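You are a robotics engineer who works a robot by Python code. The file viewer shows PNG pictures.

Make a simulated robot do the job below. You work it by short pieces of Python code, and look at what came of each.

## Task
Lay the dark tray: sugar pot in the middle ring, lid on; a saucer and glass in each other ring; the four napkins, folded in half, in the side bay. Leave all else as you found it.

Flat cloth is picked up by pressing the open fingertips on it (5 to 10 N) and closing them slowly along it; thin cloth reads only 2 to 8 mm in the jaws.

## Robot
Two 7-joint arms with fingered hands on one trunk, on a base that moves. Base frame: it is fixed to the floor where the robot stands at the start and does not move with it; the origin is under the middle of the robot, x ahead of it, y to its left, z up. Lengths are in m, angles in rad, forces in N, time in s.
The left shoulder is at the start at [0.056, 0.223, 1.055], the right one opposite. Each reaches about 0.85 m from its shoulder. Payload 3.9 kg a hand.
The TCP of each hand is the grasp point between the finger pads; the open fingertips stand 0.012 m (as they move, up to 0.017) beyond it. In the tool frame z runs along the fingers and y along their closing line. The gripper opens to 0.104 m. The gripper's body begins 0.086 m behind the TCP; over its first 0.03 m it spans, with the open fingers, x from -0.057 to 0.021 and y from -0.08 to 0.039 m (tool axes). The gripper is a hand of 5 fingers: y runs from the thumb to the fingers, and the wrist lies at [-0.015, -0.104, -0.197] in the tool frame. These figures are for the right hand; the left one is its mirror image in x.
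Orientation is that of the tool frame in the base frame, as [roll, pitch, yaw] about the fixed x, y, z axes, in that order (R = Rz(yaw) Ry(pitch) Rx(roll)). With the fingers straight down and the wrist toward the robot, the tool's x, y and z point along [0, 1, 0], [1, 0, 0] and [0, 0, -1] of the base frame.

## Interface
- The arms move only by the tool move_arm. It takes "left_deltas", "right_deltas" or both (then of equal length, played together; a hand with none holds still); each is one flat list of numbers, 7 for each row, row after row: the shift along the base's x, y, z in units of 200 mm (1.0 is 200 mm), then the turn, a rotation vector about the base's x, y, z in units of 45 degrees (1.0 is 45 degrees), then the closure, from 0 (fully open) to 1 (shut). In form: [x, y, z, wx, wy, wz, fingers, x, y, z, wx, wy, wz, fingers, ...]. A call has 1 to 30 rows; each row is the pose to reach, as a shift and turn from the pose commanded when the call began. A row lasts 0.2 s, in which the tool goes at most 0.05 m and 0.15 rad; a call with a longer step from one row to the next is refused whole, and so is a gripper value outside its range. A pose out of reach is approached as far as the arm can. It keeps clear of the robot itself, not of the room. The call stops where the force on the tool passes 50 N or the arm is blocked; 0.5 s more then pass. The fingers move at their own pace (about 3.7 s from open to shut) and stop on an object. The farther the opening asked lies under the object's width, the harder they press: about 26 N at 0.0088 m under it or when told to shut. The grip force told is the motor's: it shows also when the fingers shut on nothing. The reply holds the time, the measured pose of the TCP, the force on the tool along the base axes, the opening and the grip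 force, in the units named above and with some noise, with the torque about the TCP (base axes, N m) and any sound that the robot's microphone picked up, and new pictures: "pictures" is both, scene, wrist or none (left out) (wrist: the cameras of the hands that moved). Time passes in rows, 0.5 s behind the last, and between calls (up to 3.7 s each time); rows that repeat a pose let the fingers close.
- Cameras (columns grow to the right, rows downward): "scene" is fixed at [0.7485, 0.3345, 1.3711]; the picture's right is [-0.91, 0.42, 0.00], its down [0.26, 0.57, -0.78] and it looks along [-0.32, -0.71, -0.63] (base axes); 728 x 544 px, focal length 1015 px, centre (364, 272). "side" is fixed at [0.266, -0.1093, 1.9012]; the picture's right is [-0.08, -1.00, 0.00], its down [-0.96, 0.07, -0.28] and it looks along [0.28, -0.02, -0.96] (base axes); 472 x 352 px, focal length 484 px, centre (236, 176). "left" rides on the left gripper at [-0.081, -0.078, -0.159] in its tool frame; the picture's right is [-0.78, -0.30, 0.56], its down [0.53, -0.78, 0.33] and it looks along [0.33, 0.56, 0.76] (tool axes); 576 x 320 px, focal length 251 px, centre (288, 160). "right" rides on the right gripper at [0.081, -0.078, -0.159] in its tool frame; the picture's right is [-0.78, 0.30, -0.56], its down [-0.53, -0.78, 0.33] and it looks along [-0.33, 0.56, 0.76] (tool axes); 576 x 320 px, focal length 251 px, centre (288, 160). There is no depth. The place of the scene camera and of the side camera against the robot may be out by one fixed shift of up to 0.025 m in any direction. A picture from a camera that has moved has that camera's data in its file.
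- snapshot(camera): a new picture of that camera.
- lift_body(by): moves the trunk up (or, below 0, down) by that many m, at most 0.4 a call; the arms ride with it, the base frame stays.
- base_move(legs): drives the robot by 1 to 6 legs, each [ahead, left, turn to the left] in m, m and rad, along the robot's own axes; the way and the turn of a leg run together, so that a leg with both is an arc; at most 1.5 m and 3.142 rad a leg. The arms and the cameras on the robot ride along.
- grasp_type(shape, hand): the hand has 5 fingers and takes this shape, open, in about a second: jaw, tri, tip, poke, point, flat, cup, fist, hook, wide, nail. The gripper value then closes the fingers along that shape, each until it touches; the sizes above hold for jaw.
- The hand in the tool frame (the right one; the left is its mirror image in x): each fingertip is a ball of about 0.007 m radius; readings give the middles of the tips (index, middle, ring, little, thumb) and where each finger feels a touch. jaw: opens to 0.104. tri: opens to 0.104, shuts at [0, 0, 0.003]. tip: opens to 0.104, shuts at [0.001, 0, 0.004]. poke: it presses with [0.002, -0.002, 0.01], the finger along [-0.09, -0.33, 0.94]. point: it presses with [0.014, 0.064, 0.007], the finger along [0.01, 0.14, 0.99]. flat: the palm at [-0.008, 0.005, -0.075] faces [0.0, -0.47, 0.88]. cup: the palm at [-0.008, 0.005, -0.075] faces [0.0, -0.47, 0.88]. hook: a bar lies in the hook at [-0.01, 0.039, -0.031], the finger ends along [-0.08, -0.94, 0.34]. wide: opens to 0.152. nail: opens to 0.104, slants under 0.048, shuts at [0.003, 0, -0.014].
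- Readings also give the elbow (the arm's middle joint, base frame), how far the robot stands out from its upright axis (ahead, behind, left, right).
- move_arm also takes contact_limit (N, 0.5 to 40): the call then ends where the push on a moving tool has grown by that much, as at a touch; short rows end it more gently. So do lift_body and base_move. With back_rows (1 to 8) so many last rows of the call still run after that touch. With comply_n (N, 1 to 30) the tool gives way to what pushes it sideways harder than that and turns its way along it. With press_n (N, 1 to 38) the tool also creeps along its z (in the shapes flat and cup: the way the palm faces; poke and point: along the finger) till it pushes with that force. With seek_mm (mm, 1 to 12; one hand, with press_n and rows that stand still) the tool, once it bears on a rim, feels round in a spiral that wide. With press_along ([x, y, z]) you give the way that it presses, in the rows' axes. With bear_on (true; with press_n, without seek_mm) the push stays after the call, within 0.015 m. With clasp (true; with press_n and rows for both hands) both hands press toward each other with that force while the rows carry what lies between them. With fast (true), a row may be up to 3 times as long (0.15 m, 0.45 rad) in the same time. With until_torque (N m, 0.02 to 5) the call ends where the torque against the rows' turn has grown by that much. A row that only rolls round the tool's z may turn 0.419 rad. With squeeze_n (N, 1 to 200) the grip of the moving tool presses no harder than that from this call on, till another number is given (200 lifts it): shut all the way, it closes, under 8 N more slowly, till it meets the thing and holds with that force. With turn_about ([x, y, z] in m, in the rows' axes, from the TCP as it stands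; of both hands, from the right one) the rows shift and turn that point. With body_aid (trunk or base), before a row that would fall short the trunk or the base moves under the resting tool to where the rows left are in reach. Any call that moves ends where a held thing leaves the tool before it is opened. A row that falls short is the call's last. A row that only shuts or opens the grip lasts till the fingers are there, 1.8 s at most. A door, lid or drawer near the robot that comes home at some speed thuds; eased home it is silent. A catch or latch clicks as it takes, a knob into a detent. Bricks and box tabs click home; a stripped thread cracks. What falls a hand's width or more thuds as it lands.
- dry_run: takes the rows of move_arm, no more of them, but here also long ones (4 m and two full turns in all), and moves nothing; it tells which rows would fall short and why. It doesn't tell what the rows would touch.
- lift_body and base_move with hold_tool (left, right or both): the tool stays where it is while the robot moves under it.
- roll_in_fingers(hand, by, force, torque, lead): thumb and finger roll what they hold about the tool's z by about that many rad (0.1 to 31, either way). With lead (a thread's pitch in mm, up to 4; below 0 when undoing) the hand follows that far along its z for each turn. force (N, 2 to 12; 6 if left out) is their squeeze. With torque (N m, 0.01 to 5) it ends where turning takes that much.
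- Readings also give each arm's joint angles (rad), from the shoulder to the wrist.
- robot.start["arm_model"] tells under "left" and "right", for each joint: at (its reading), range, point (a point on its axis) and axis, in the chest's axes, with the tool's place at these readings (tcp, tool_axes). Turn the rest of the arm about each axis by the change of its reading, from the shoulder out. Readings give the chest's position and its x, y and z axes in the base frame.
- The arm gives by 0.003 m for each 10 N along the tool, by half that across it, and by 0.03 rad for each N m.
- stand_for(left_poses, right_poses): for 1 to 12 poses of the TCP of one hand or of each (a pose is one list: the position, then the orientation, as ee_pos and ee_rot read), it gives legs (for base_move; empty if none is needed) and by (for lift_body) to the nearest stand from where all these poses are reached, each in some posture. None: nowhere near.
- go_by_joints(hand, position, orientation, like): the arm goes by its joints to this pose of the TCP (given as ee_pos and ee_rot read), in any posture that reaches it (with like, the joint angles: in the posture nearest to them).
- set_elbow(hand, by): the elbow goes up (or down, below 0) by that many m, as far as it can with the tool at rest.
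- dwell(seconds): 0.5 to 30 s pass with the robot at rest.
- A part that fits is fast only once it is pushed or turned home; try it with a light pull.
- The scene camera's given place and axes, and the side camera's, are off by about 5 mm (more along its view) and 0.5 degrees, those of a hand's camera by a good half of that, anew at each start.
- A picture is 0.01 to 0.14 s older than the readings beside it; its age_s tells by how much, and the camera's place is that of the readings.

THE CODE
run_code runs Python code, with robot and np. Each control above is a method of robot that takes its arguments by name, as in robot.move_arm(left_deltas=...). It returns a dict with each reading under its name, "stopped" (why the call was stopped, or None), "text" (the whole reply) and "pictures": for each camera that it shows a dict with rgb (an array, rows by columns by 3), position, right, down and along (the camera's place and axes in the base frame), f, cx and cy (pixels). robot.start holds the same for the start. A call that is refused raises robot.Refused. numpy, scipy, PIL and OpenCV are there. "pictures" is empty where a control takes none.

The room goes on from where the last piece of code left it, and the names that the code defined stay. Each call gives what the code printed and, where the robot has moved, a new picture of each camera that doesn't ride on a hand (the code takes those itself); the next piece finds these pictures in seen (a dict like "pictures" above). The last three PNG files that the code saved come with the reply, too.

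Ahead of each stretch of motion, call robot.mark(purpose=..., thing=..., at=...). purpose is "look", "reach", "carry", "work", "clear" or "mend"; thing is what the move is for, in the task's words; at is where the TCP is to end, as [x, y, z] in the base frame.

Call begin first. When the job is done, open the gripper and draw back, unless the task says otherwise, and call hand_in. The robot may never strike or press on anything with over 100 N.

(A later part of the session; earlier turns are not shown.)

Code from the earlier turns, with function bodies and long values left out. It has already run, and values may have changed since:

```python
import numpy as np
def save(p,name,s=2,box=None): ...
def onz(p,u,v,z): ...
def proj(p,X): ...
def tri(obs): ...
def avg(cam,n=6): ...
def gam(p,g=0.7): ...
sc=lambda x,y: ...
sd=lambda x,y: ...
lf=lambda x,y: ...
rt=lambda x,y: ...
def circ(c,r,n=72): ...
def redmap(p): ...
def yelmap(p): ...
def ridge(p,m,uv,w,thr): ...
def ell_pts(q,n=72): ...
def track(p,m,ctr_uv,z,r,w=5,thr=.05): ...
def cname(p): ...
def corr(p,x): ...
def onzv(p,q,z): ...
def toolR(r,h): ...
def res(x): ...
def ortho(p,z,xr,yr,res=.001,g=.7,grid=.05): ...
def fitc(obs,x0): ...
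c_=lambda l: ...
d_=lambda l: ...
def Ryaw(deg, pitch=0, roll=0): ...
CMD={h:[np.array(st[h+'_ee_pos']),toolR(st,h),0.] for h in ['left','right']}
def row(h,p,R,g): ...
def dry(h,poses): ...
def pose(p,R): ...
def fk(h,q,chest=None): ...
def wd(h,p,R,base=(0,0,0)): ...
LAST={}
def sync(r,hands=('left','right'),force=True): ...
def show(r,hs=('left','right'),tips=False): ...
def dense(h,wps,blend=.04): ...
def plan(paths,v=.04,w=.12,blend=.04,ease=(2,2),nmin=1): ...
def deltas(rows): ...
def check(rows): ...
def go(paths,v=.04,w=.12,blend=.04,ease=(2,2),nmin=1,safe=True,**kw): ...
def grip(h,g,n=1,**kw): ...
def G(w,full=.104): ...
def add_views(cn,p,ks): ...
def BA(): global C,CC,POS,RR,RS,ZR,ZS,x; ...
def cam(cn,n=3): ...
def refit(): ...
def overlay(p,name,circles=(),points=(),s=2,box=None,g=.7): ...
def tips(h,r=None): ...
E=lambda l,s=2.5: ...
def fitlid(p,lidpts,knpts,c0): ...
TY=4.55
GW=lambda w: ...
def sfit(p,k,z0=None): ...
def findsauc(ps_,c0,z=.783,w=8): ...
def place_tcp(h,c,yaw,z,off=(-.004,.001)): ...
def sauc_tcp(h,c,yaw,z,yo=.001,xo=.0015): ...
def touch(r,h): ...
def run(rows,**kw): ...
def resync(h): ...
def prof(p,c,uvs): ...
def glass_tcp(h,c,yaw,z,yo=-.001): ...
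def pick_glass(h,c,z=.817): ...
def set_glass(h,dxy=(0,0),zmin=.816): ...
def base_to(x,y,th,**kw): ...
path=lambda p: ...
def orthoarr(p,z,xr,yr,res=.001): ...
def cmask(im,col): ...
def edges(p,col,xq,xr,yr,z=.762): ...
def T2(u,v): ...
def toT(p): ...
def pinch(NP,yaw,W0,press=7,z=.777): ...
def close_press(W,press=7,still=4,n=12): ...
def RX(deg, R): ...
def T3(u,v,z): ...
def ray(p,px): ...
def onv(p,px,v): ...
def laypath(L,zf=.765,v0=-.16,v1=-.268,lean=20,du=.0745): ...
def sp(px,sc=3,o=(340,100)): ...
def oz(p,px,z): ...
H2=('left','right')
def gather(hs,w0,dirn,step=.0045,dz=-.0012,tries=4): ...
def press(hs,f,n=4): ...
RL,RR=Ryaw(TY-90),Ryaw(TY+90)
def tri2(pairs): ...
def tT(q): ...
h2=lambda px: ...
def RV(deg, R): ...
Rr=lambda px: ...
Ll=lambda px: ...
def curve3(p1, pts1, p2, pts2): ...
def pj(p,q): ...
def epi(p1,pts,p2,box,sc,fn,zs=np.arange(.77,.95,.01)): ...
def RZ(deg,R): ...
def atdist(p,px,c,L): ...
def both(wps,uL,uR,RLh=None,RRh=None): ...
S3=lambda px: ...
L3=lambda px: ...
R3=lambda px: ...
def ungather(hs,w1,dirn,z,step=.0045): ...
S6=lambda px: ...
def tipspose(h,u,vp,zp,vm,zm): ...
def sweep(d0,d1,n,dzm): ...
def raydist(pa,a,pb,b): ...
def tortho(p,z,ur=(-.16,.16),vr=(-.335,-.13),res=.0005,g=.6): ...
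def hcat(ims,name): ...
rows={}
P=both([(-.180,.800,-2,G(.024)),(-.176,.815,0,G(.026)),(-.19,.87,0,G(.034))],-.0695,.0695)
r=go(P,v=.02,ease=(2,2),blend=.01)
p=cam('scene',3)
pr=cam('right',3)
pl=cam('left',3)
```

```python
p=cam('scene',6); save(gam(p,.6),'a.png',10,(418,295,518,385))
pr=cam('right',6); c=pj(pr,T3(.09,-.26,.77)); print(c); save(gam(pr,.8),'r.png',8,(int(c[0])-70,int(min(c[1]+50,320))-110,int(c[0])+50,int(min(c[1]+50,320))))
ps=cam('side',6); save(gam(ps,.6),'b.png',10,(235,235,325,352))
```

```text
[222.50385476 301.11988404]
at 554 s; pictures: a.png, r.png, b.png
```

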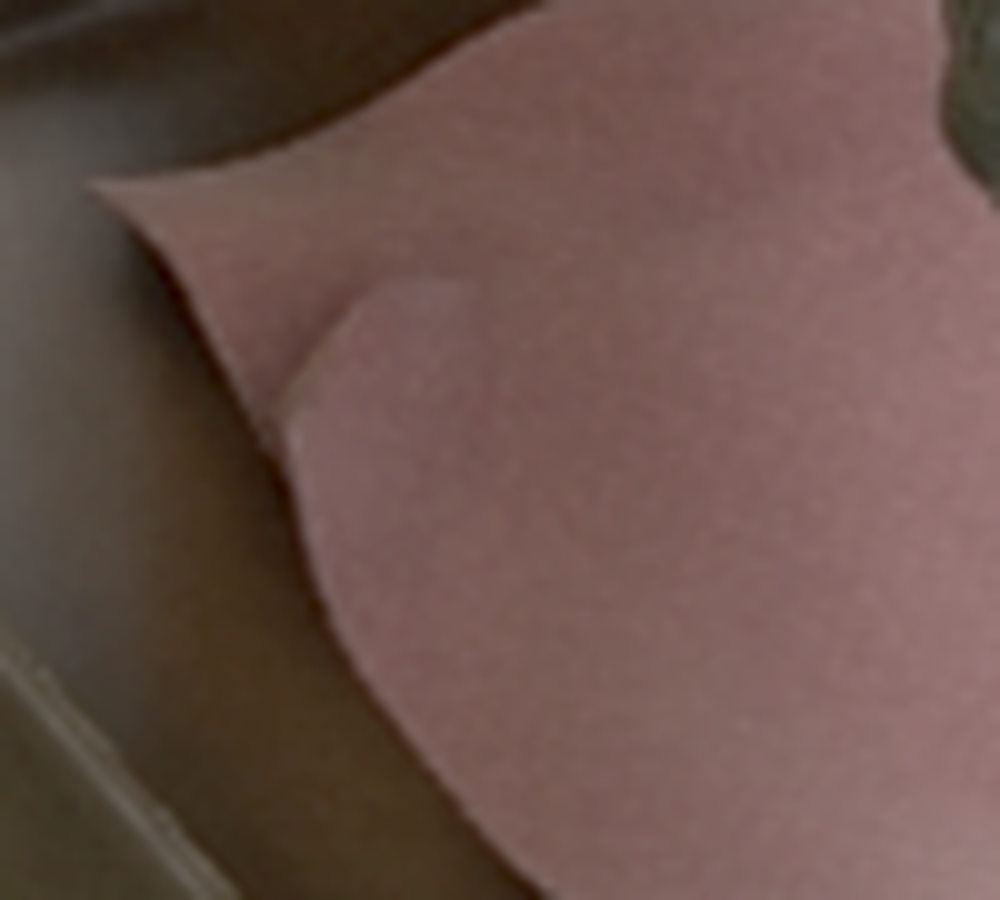

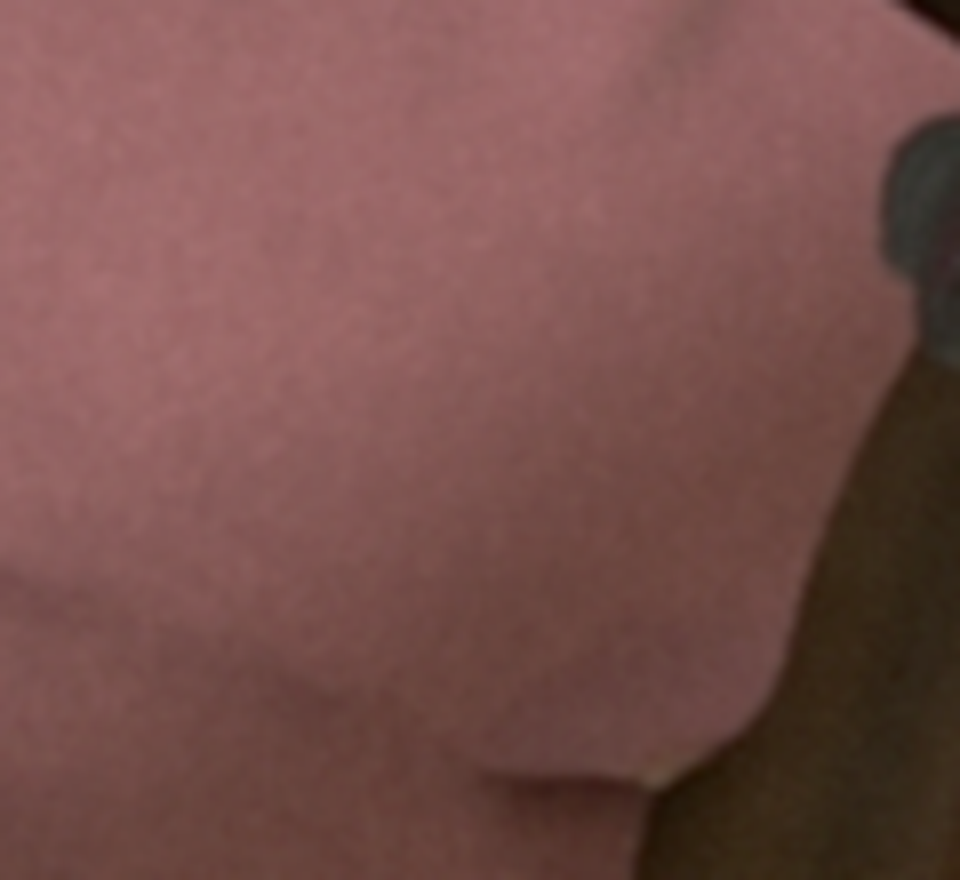

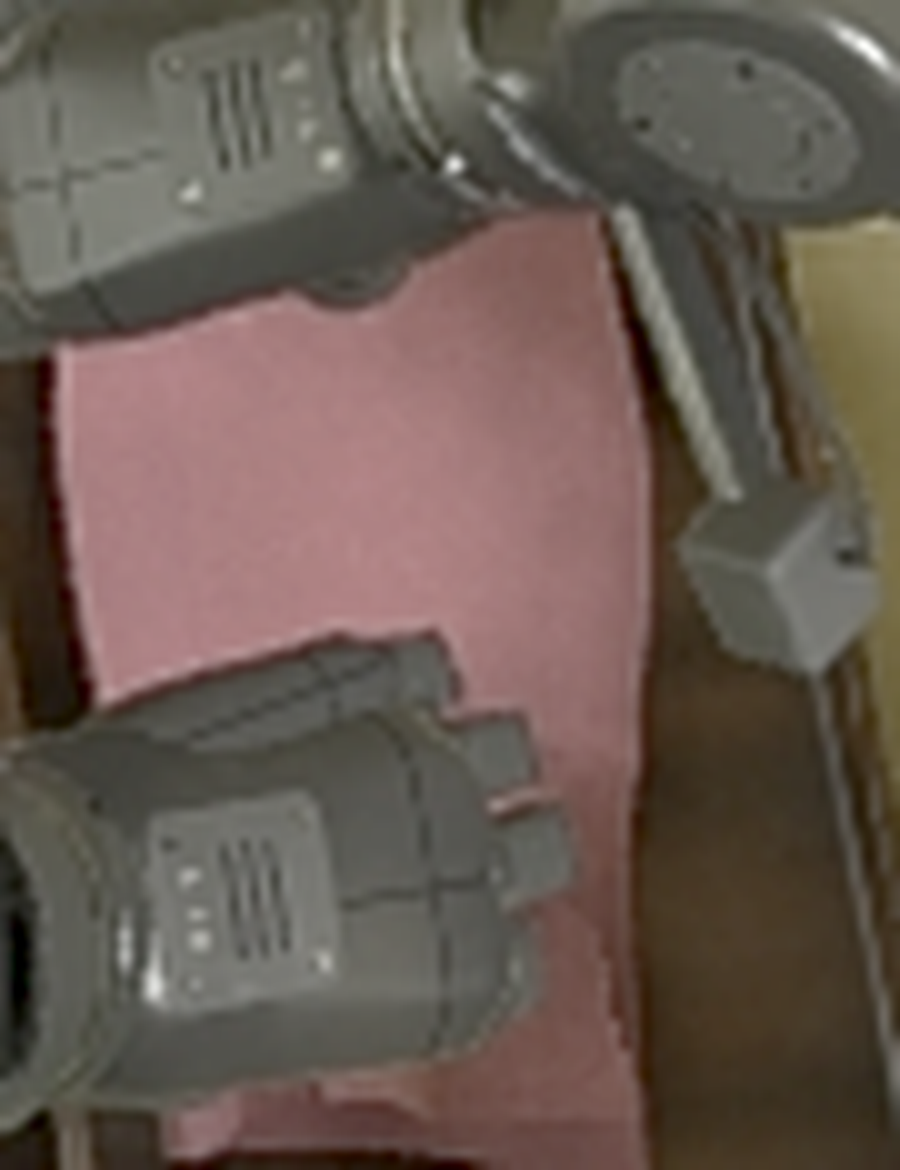

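```python
h='right'; resync('left'); resync('right')
q=tipspose(h,.072,-.222,.7775,-.2865,.774); print(tT(q[0]),q[1][:,2],q[2])
robot.mark(purpose='work',thing='pink napkin',at=[float(x) for x in q[0]])
r=go({h:[(q[0]+[0,0,.03],q[1],q[2]),q]},v=.03,ease=(1,3),blend=.02)
r=press([h],5); show(r,[h],tips=True); print(r[h+'_torque'])
pr=cam('right',2); save(gam(pr,.8),'r.png',4,(120,90,360,320))
p=cam('scene',2); save(gam(p,.55),'a.png',3,(340,100,728,450))
```

```text
[ 0.072  -0.2545  0.7792] [-0.00601416  0.0755739  -0.99712207] 0.5184642482847323
press None [([0.3774, -0.2254, 0.7811], [-1.2, -0.3, 5.9])]
t 556.4 stopped None
  right [0.3774, -0.2254, 0.7811] yaw 94.5 z [-0.001  0.072 -0.997] F [-1.2, -0.3, 5.9] w 0.0502 gf 0.0 elbow [0.172, -0.541, 0.99]
   tips [[0.0062, 0.0315, 0.0043], [-0.0113, 0.0316, 0.0045], [-0.0278, 0.0317, 0.001], [-0.0433, 0.0347, -0.0117], [0.0012, -0.0327, 0.0049]]
  > left_mean force: [-0.38, -0.53, -0.86]
  > right_mean force: [-0.94, -0.13, 4.82]
  > right joints allow a turn about the tool's z of: [1.745, -2.443]
[-0.21, 0.0, -0.03]
at 556 s; pictures: scene, side, r.png, a.png
```

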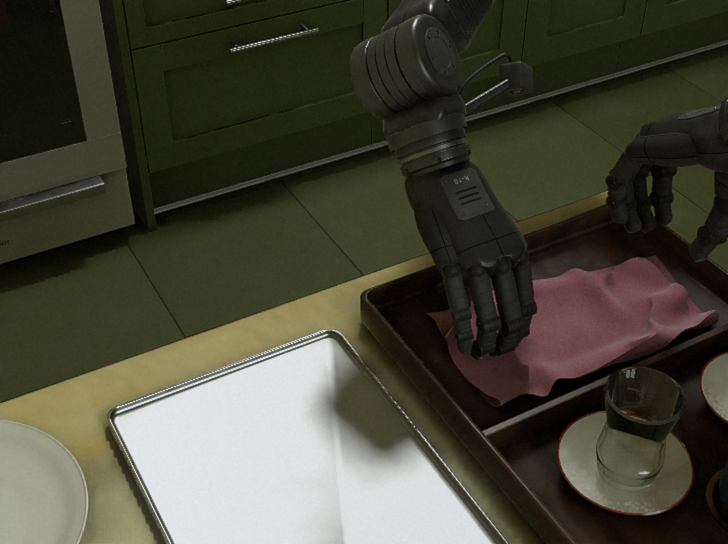

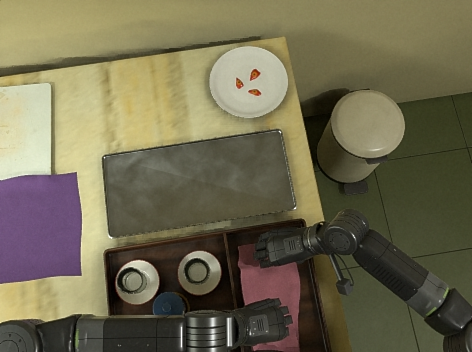

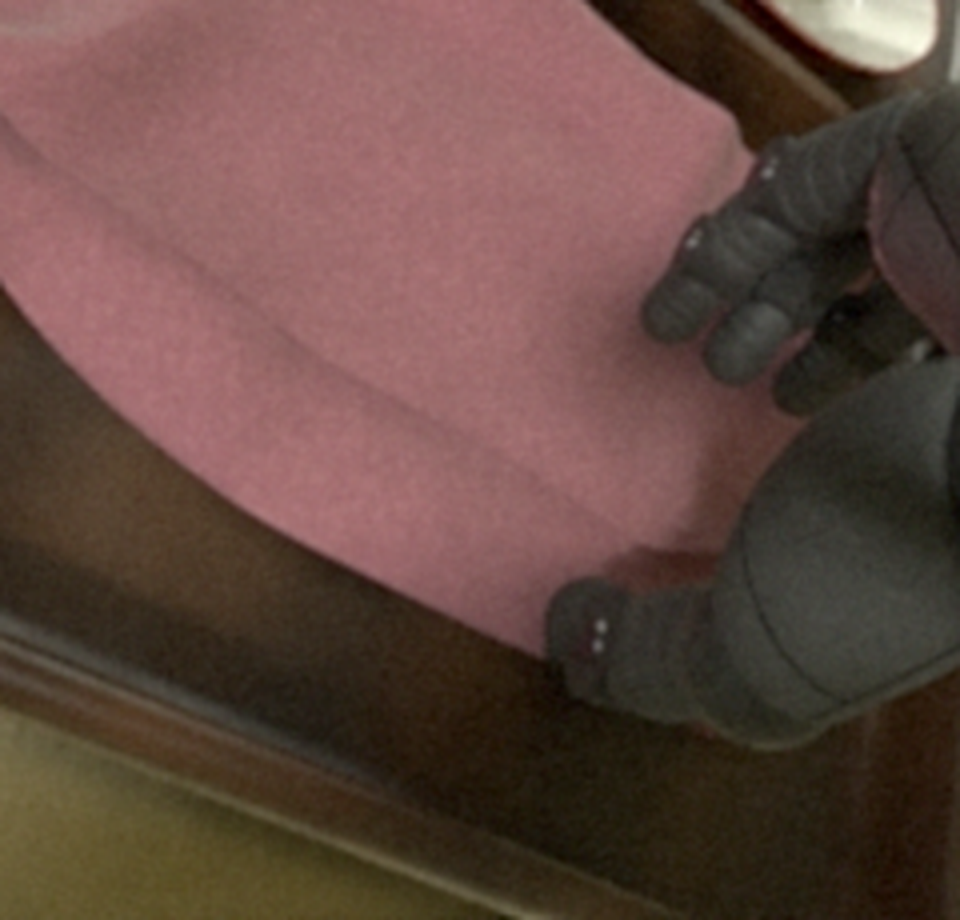

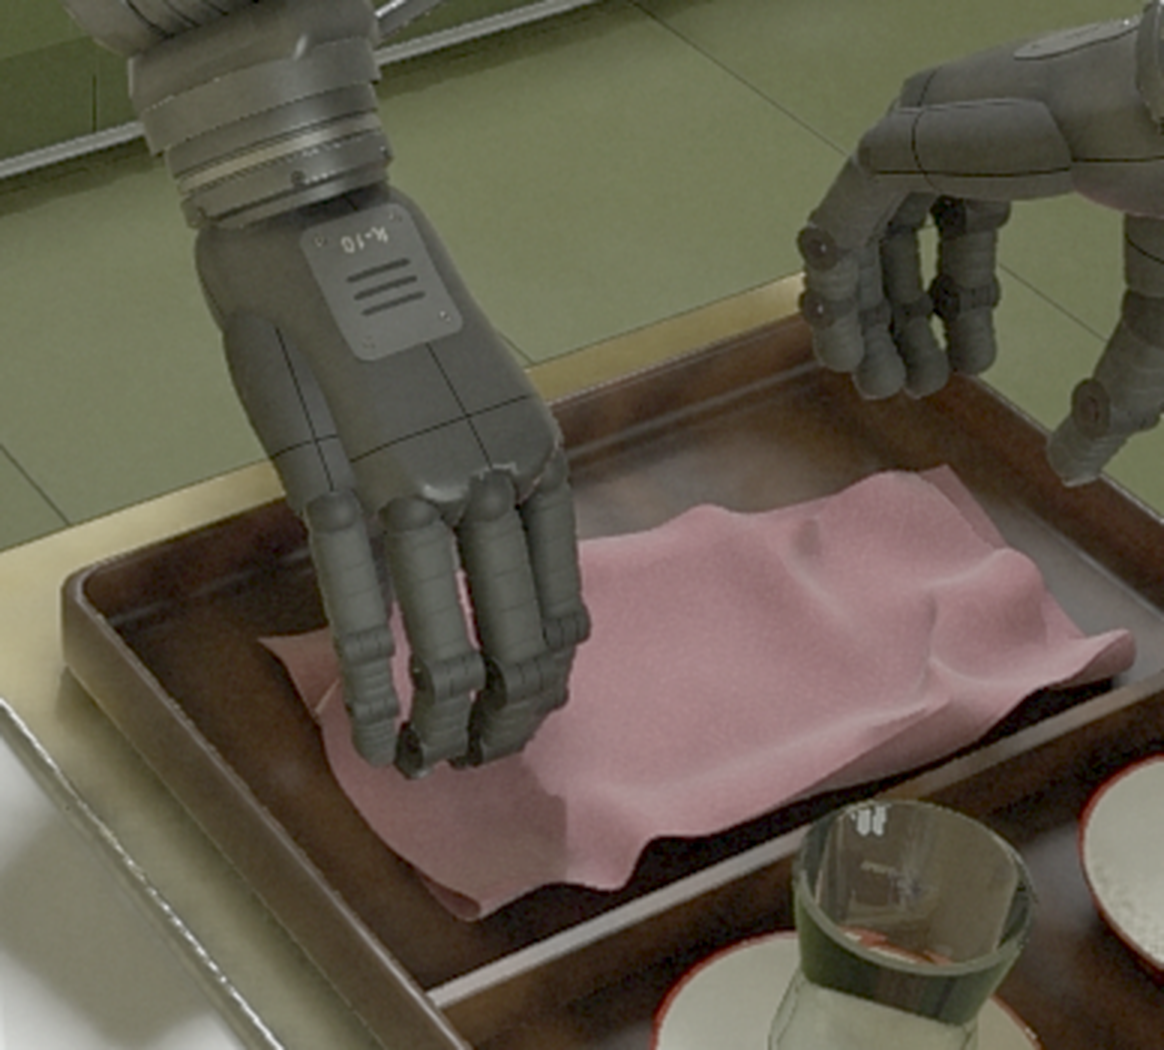

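```python
h='right'
rows={h:[tipspose(h,.072,-.222,z,-.2865,.7757) for z in (.777,.7752)]+[tipspose(h,.072,-.222-.022*f,.7750,-.2865,.7757) for f in np.linspace(0,1,6)[1:]]}
r=run(rows); show(r,[h],tips=True); print(r[h+'_torque'])
pr=cam('right',2); save(gam(pr,.8),'r.png',4,(120,90,360,320))
p=cam('scene',2); save(gam(p,.55),'a.png',3,(340,100,728,450))
```

```text
t 558.3 stopped None
  right [0.3773, -0.235, 0.7765] yaw 94.3 z [-0.001  0.016 -1.   ] F [-0.5, 0.4, 2.6] w 0.0201 gf 3.3 elbow [0.172, -0.541, 0.993]
   tips [[0.0044, 0.0121, 0.0014], [-0.0108, 0.0155, 0.002], [-0.0282, 0.0135, 0.0008], [-0.0436, 0.0153, -0.0124], [0.0015, -0.0071, -0.0006]]
  > right joints allow a turn about the tool's z of: [1.745, -2.443]
[0.0, -0.04, 0.01]
at 559 s; pictures: scene, side, r.png, a.png
```

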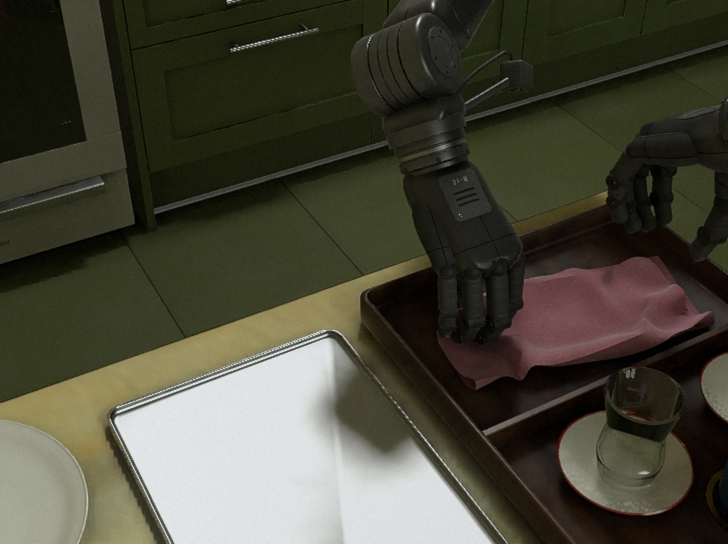

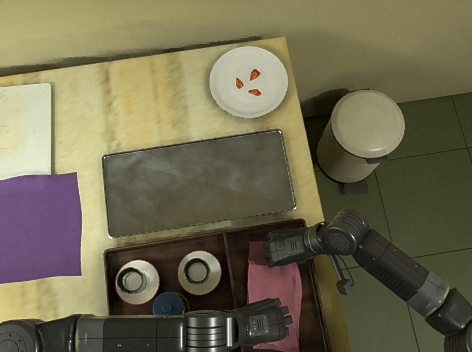

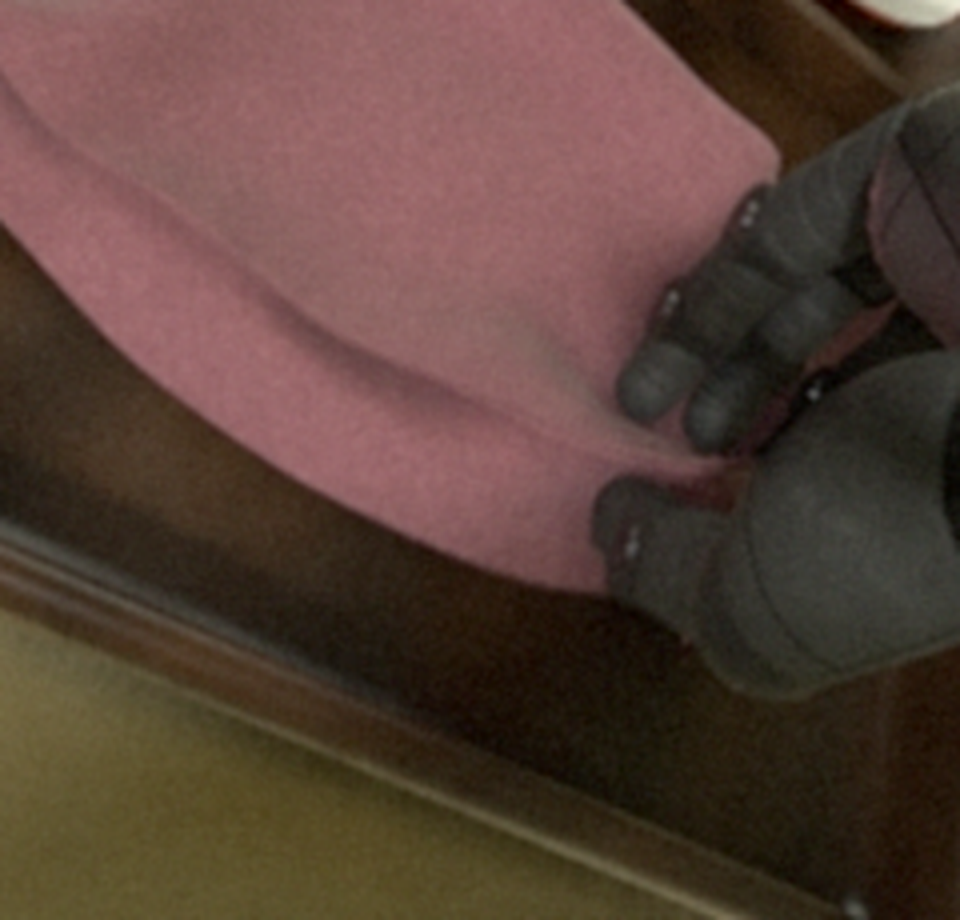

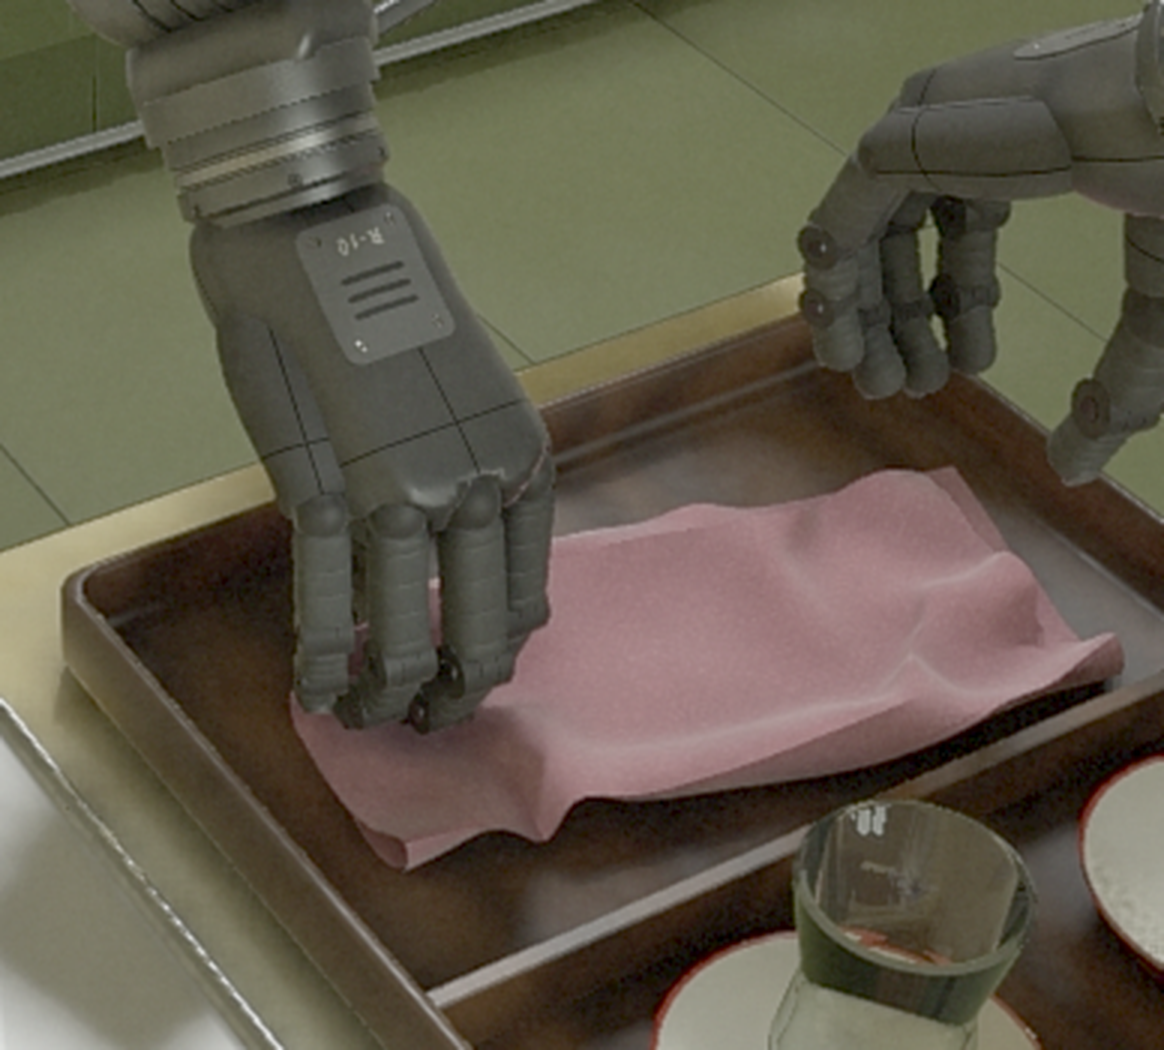

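```python
h='right'
robot.mark(purpose='clear',thing='pink napkin',at=[float(x) for x in T3(.075,-.19,.92)])
q,R,g=CMD[h]
r=go({h:[(q+[0,0,.03],R,g),(T3(.075,-.23,.86),RR,G(.04)),(T3(.075,-.19,.92),RR,G(.046))],'left':[(T3(-.075,-.17,.92),RL,G(.046))]},v=.03,ease=(3,2),blend=.02); show(r)
p=cam('scene',5); save(gam(p,.55),'a.png',3,(340,100,728,450))
pr=cam('right',3); pl=cam('left',3)
hcat([tortho(q,.768) for q in (p,pl,pr)],'o.png')
```

```text
t 560.8 stopped None
  left [0.2237, -0.1528, 0.92] yaw -85.6 z [-0.002 -0.002 -1.   ] F [-0.1, -0.4, -0.9] w 0.0445 gf 0.0 elbow [0.23, 0.255, 1.088]
  right [0.3741, -0.1608, 0.9172] yaw 94.3 z [-0.002 -0.004 -1.   ] F [0.2, 0.2, -0.5] w 0.0456 gf 0.1 elbow [0.219, -0.5, 1.048]
  > left joints allow a turn about the tool's z of: [3.142, -2.793]
  > right joints allow a turn about the tool's z of: [2.094, -2.443]
at 561 s; pictures: scene, side, a.png, o.png
```

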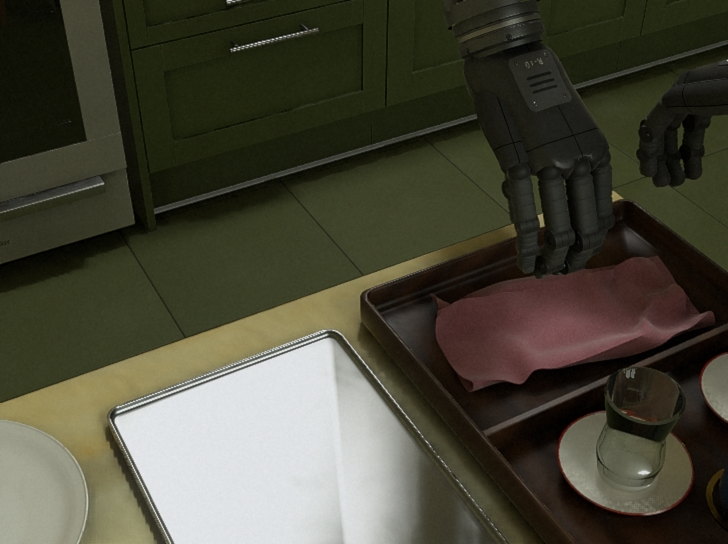

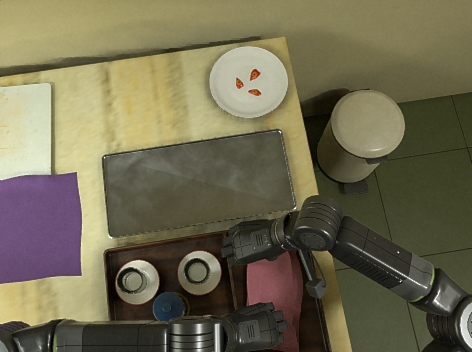

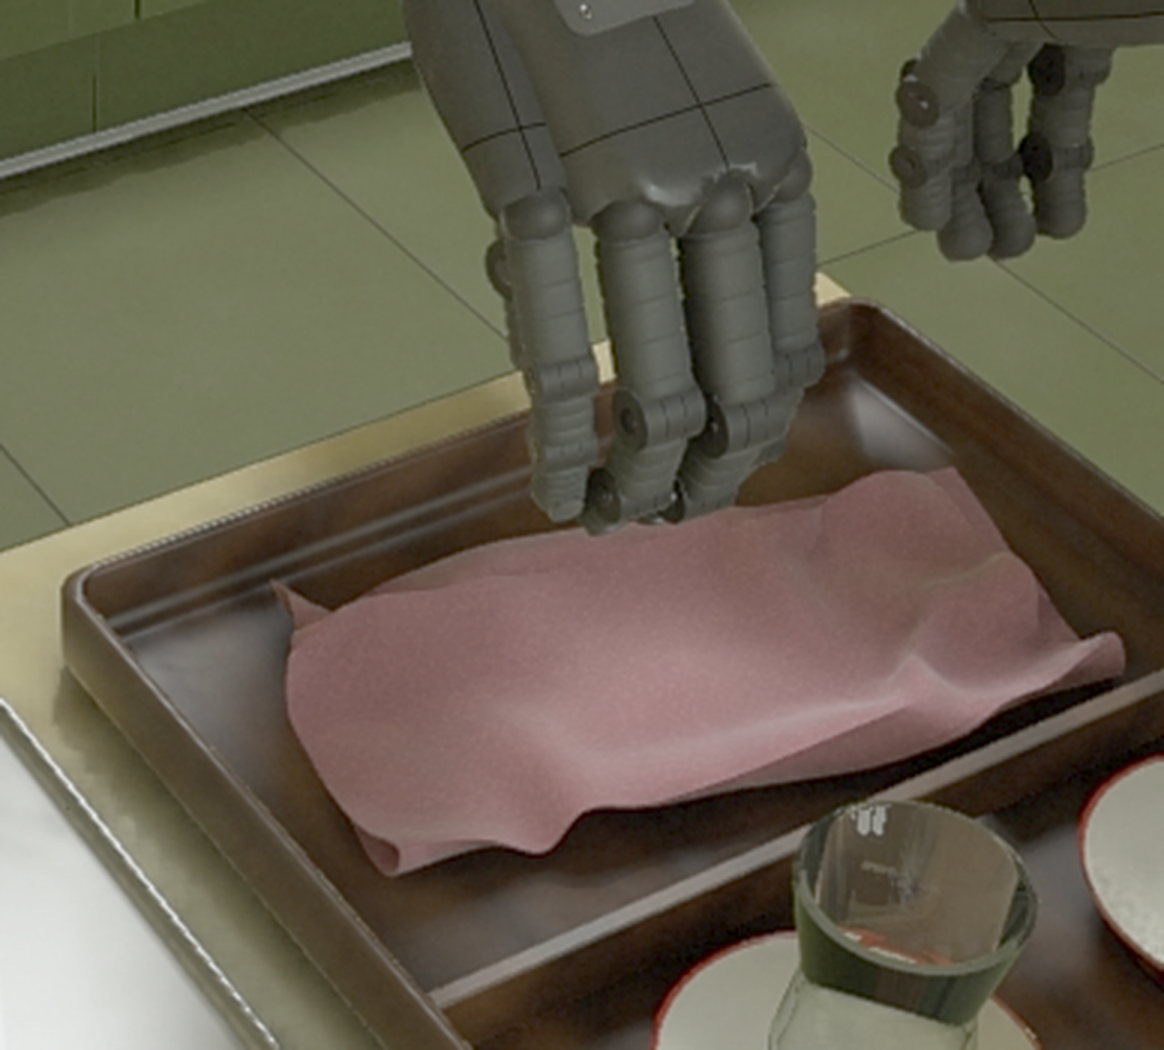

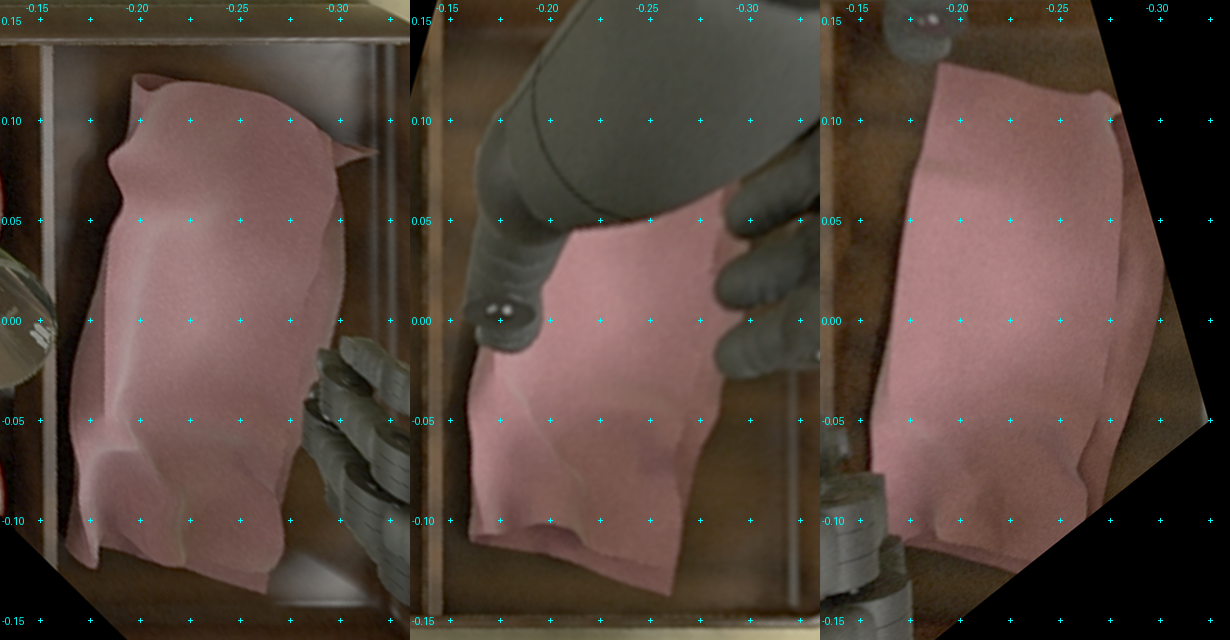

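```python
resync('left'); resync('right')
bp=(-.04,.42,.076)
print(wd('right',(.565,.364,.772),RR,bp),wd('left',(.421,.3575,.772),RL,bp))
robot.mark(purpose='reach',thing='purple napkin',at=[.565,.364,.775])
r=go({'left':[(T3(-.04,-.165,.955),RL,G(.046))],'right':[(T3(.105,-.17,.955),RR,G(.046))]},v=.03,ease=(1,1))
r=base_to(*bp); show(r)
p=cam('scene',2); ps=cam('side',4); pr=cam('right',3); pl=cam('left',3)
hcat([ortho(q,.762,(.05,.70),(.18,.82),.001) for q in (ps,)],'o.png')
save(gam(pl),'l.png',2); save(gam(pr),'r.png',2)
```

```text
0.565 0.475
base [-0.0335, 0.4111, 0.069] None
t 564.9 stopped None
  left [0.3397, 0.3481, 0.9551] yaw -85.7 z [ 0.005  0.004 -1.   ] F [-0.5, -0.3, -1.0] w 0.0445 gf 0.0 elbow [0.312, 0.75, 1.102]
  right [0.4856, 0.3533, 0.9543] yaw 94.3 z [ 0.005  0.004 -1.   ] F [0.2, 0.3, -0.5] w 0.0456 gf 0.1 elbow [0.319, 0.026, 1.068]
at 565 s; pictures: scene, side, o.png, l.png, r.png
```

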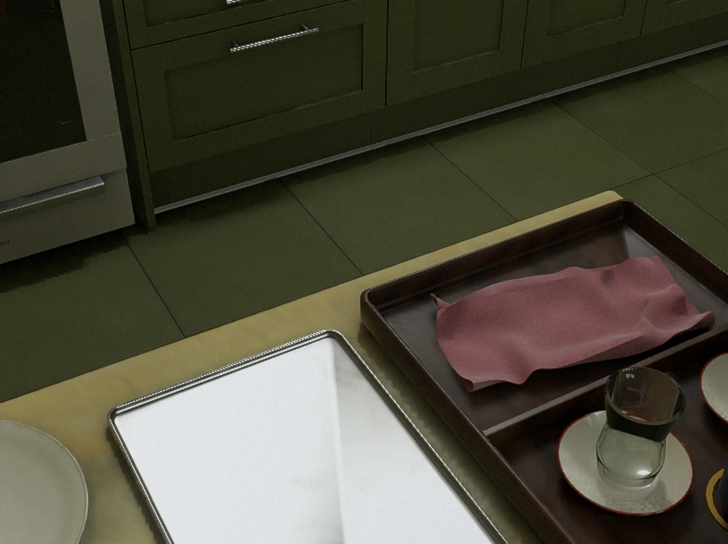

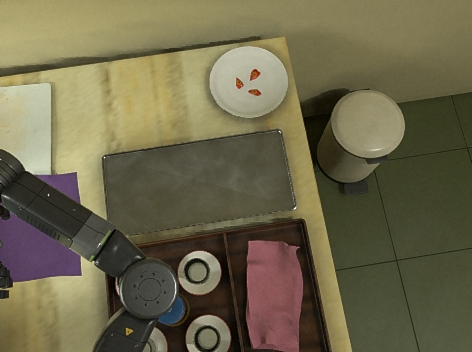

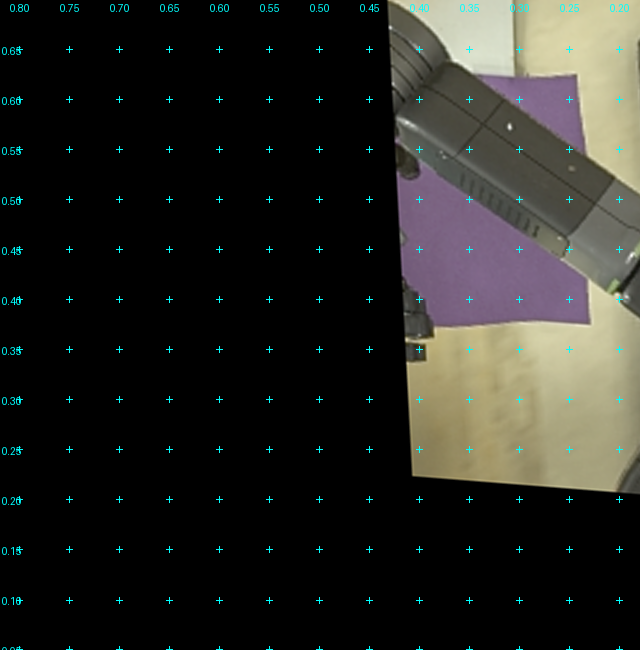

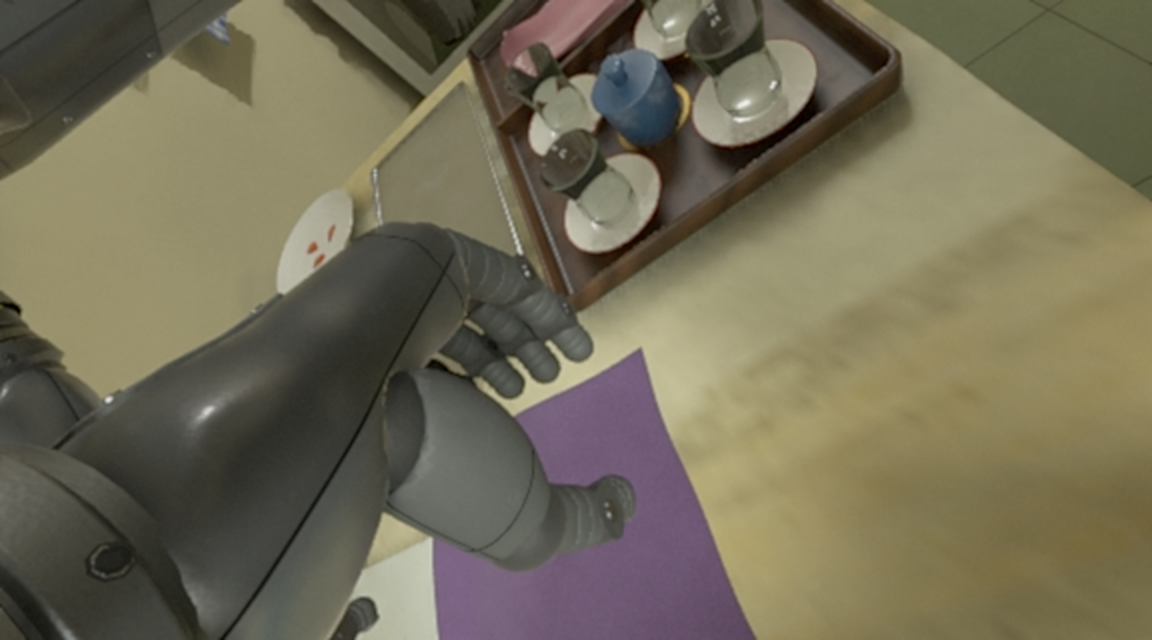

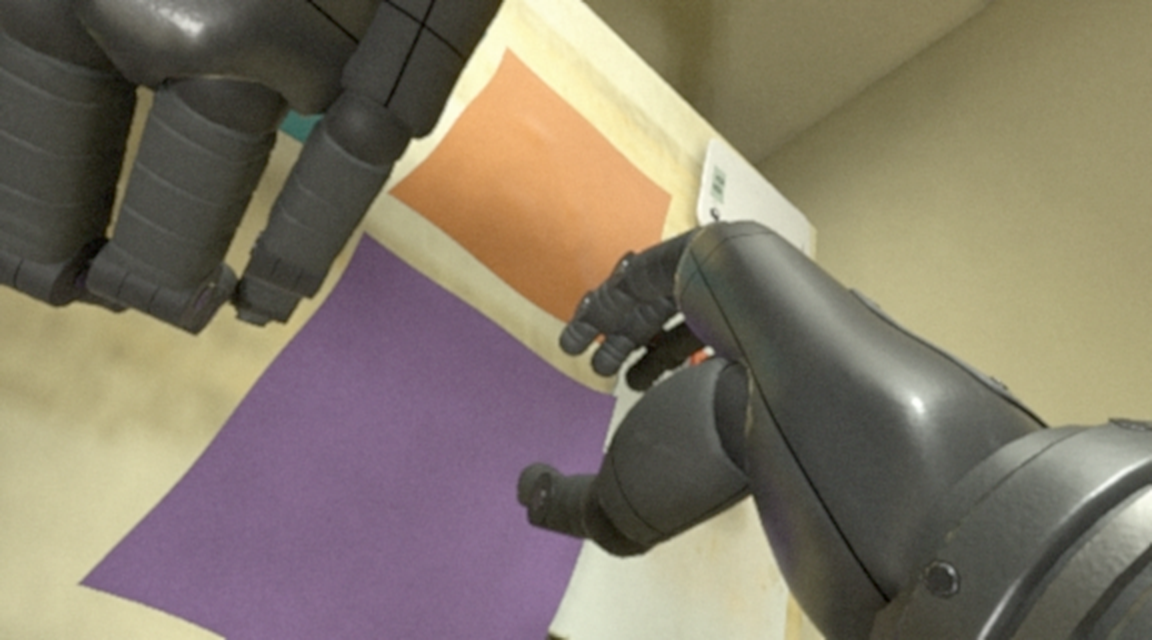

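```python
for nm,pp,px in [('purple NR (L)',pl,(641,348)),('purple NR (R)',pr,(79,583)),('purple NL (R)',pr,(364,232)),('purple FL (R)',pr,(615,396)),('orange NR',pr,(389,192)),('orange NL',pr,(507,47)),('orange FL',pr,(671,196))]:
    print(nm,oz(pp,(px[0]/2,px[1]/2),.762).round(4),oz(pp,(px[0]/2,px[1]/2),.768).round(4))
hcat([ortho(q,.762,(.30,.68),(.18,.80),.001) for q in (pl,pr)],'o.png')
edges(pr,'purple',[.38,.42,.46,.5,.54,.565,.59],(.3,.68),(.18,.55))
edges(ps,'purple',[.38,.42,.46,.5,.54,.565,.59],(.3,.68),(.18,.40))
```

```text
purple NR (L) [0.3762 0.2338 0.762 ] [0.3741 0.237  0.768 ]
purple NR (R) [0.3768 0.2302 0.762 ] [0.3773 0.2309 0.768 ]
purple NL (R) [0.362  0.4753 0.762 ] [0.3628 0.4718 0.768 ]
purple FL (R) [0.611  0.4933 0.762 ] [0.6076 0.4895 0.768 ]
orange NR [0.3552 0.5181 0.762 ] [0.3561 0.5138 0.768 ]
orange NL [0.3393 0.7602 0.762 ] [0.3405 0.7518 0.768 ]
orange FL [0.5853 0.771  0.762 ] [0.5823 0.7624 0.768 ]
   0.38 0.231 0.473 0.352
   0.42 0.234 0.475 0.3545
   0.46 0.237 0.476 0.3565
   0.5 0.252 0.477 0.3645
   0.54 0.266 0.477 0.3715
   0.565 0.276 0.478 0.377
   0.59 0.285 0.483 0.384
   0.38 0.234 0.389 0.3115
   0.42 0.236 0.4 0.318
   0.46 0.29 0.4 0.345
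   0.5 0.346 0.4 0.373
   0.54
   0.565 0.239 0.26 0.2495
   0.59 0.243 0.294 0.2685
at 565 s; pictures: o.png
```

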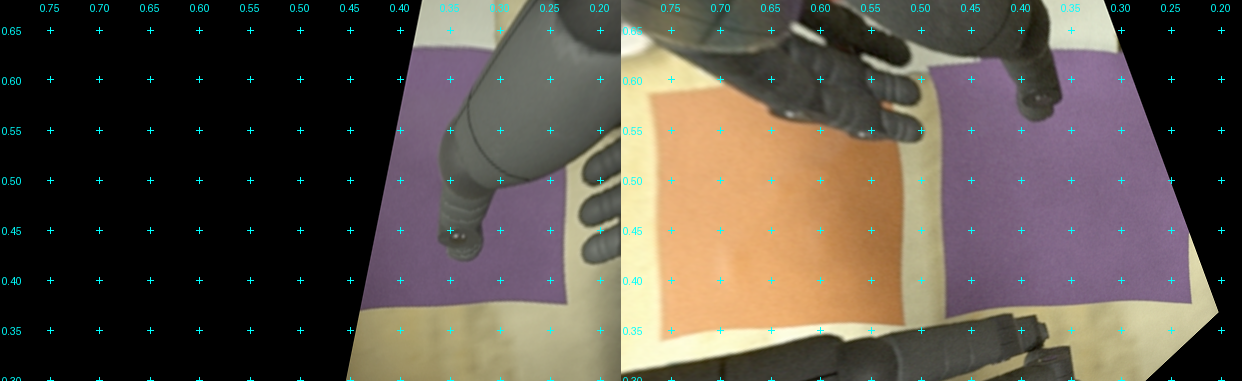

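```python
def pinchline(pL,pR,w=.038,zt=.772,thing='napkin',via=None):
    a=np.degrees(np.arctan2(pR[1]-pL[1],pR[0]-pL[0])); Rl,Rr=Ryaw(a-90),Ryaw(a+90)
    robot.mark(purpose='reach',thing=thing,at=[float(pR[0]),float(pR[1]),zt])
    P={'left':[(np.r_[pL,zt+.05],Rl,G(w)),(np.r_[pL,zt+.0025],Rl,G(w))],'right':[(np.r_[pR,zt+.05],Rr,G(w)),(np.r_[pR,zt+.0025],Rr,G(w))]}
    if via:
        for h in via: P[h]=via[h]+P[h]
    r=go(P,v=.035,ease=(2,4),blend=.03)
    r=press(H2,5); show(r,tips=True); print([r[h+'_torque'] for h in H2])
    return r
print(np.allclose(Ryaw(TY-90),RL),np.allclose(Ryaw(TY+90),RR))
r=pinchline((.425,.356),(.564,.360),thing='purple napkin')
pr=cam('right',2); pl=cam('left',2); save(gam(pl),'l.png',2); save(gam(pr),'r.png',2)
```

```text
True True
press None [([0.4251, 0.3552, 0.7721], [-0.6, -0.2, 6.1]), ([0.564, 0.3607, 0.7722], [-0.3, -0.4, 5.8])]
t 568.5 stopped None
  left [0.4251, 0.3552, 0.7721] yaw -88.1 z [ 0.002 -0.002 -1.   ] F [-0.6, -0.2, 6.1] w 0.0384 gf 0.2 elbow [0.312, 0.737, 0.988]
   tips [[-0.0059, 0.025, 0.0041], [0.0118, 0.0261, 0.0036], [0.0284, 0.0267, -0.0002], [0.0417, 0.0286, -0.0115], [-0.0004, -0.0268, 0.0026]]
  right [0.564, 0.3607, 0.7722] yaw 91.5 z [-0.002 -0.002 -1.   ] F [-0.3, -0.4, 5.8] w 0.0384 gf 0.0 elbow [0.336, 0.079, 0.984]
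   tips [[0.0061, 0.0257, 0.0041], [-0.0111, 0.026, 0.0041], [-0.0278, 0.0276, -0.0001], [-0.0418, 0.0284, -0.0126], [-0.0001, -0.0269, 0.0034]]
  > left_mean force: [-0.47, -0.34, 3.7]
  > right_mean force: [-0.27, -0.11, 3.78]
  > left joints allow a turn about the tool's z of: [1.745, -3.316]
  > right joints allow a turn about the tool's z of: [1.745, -0.698]
[[0.25, -0.06, 0.04], [-0.21, -0.02, 0.01]]
at 568 s; pictures: scene, side, l.png, r.png
```

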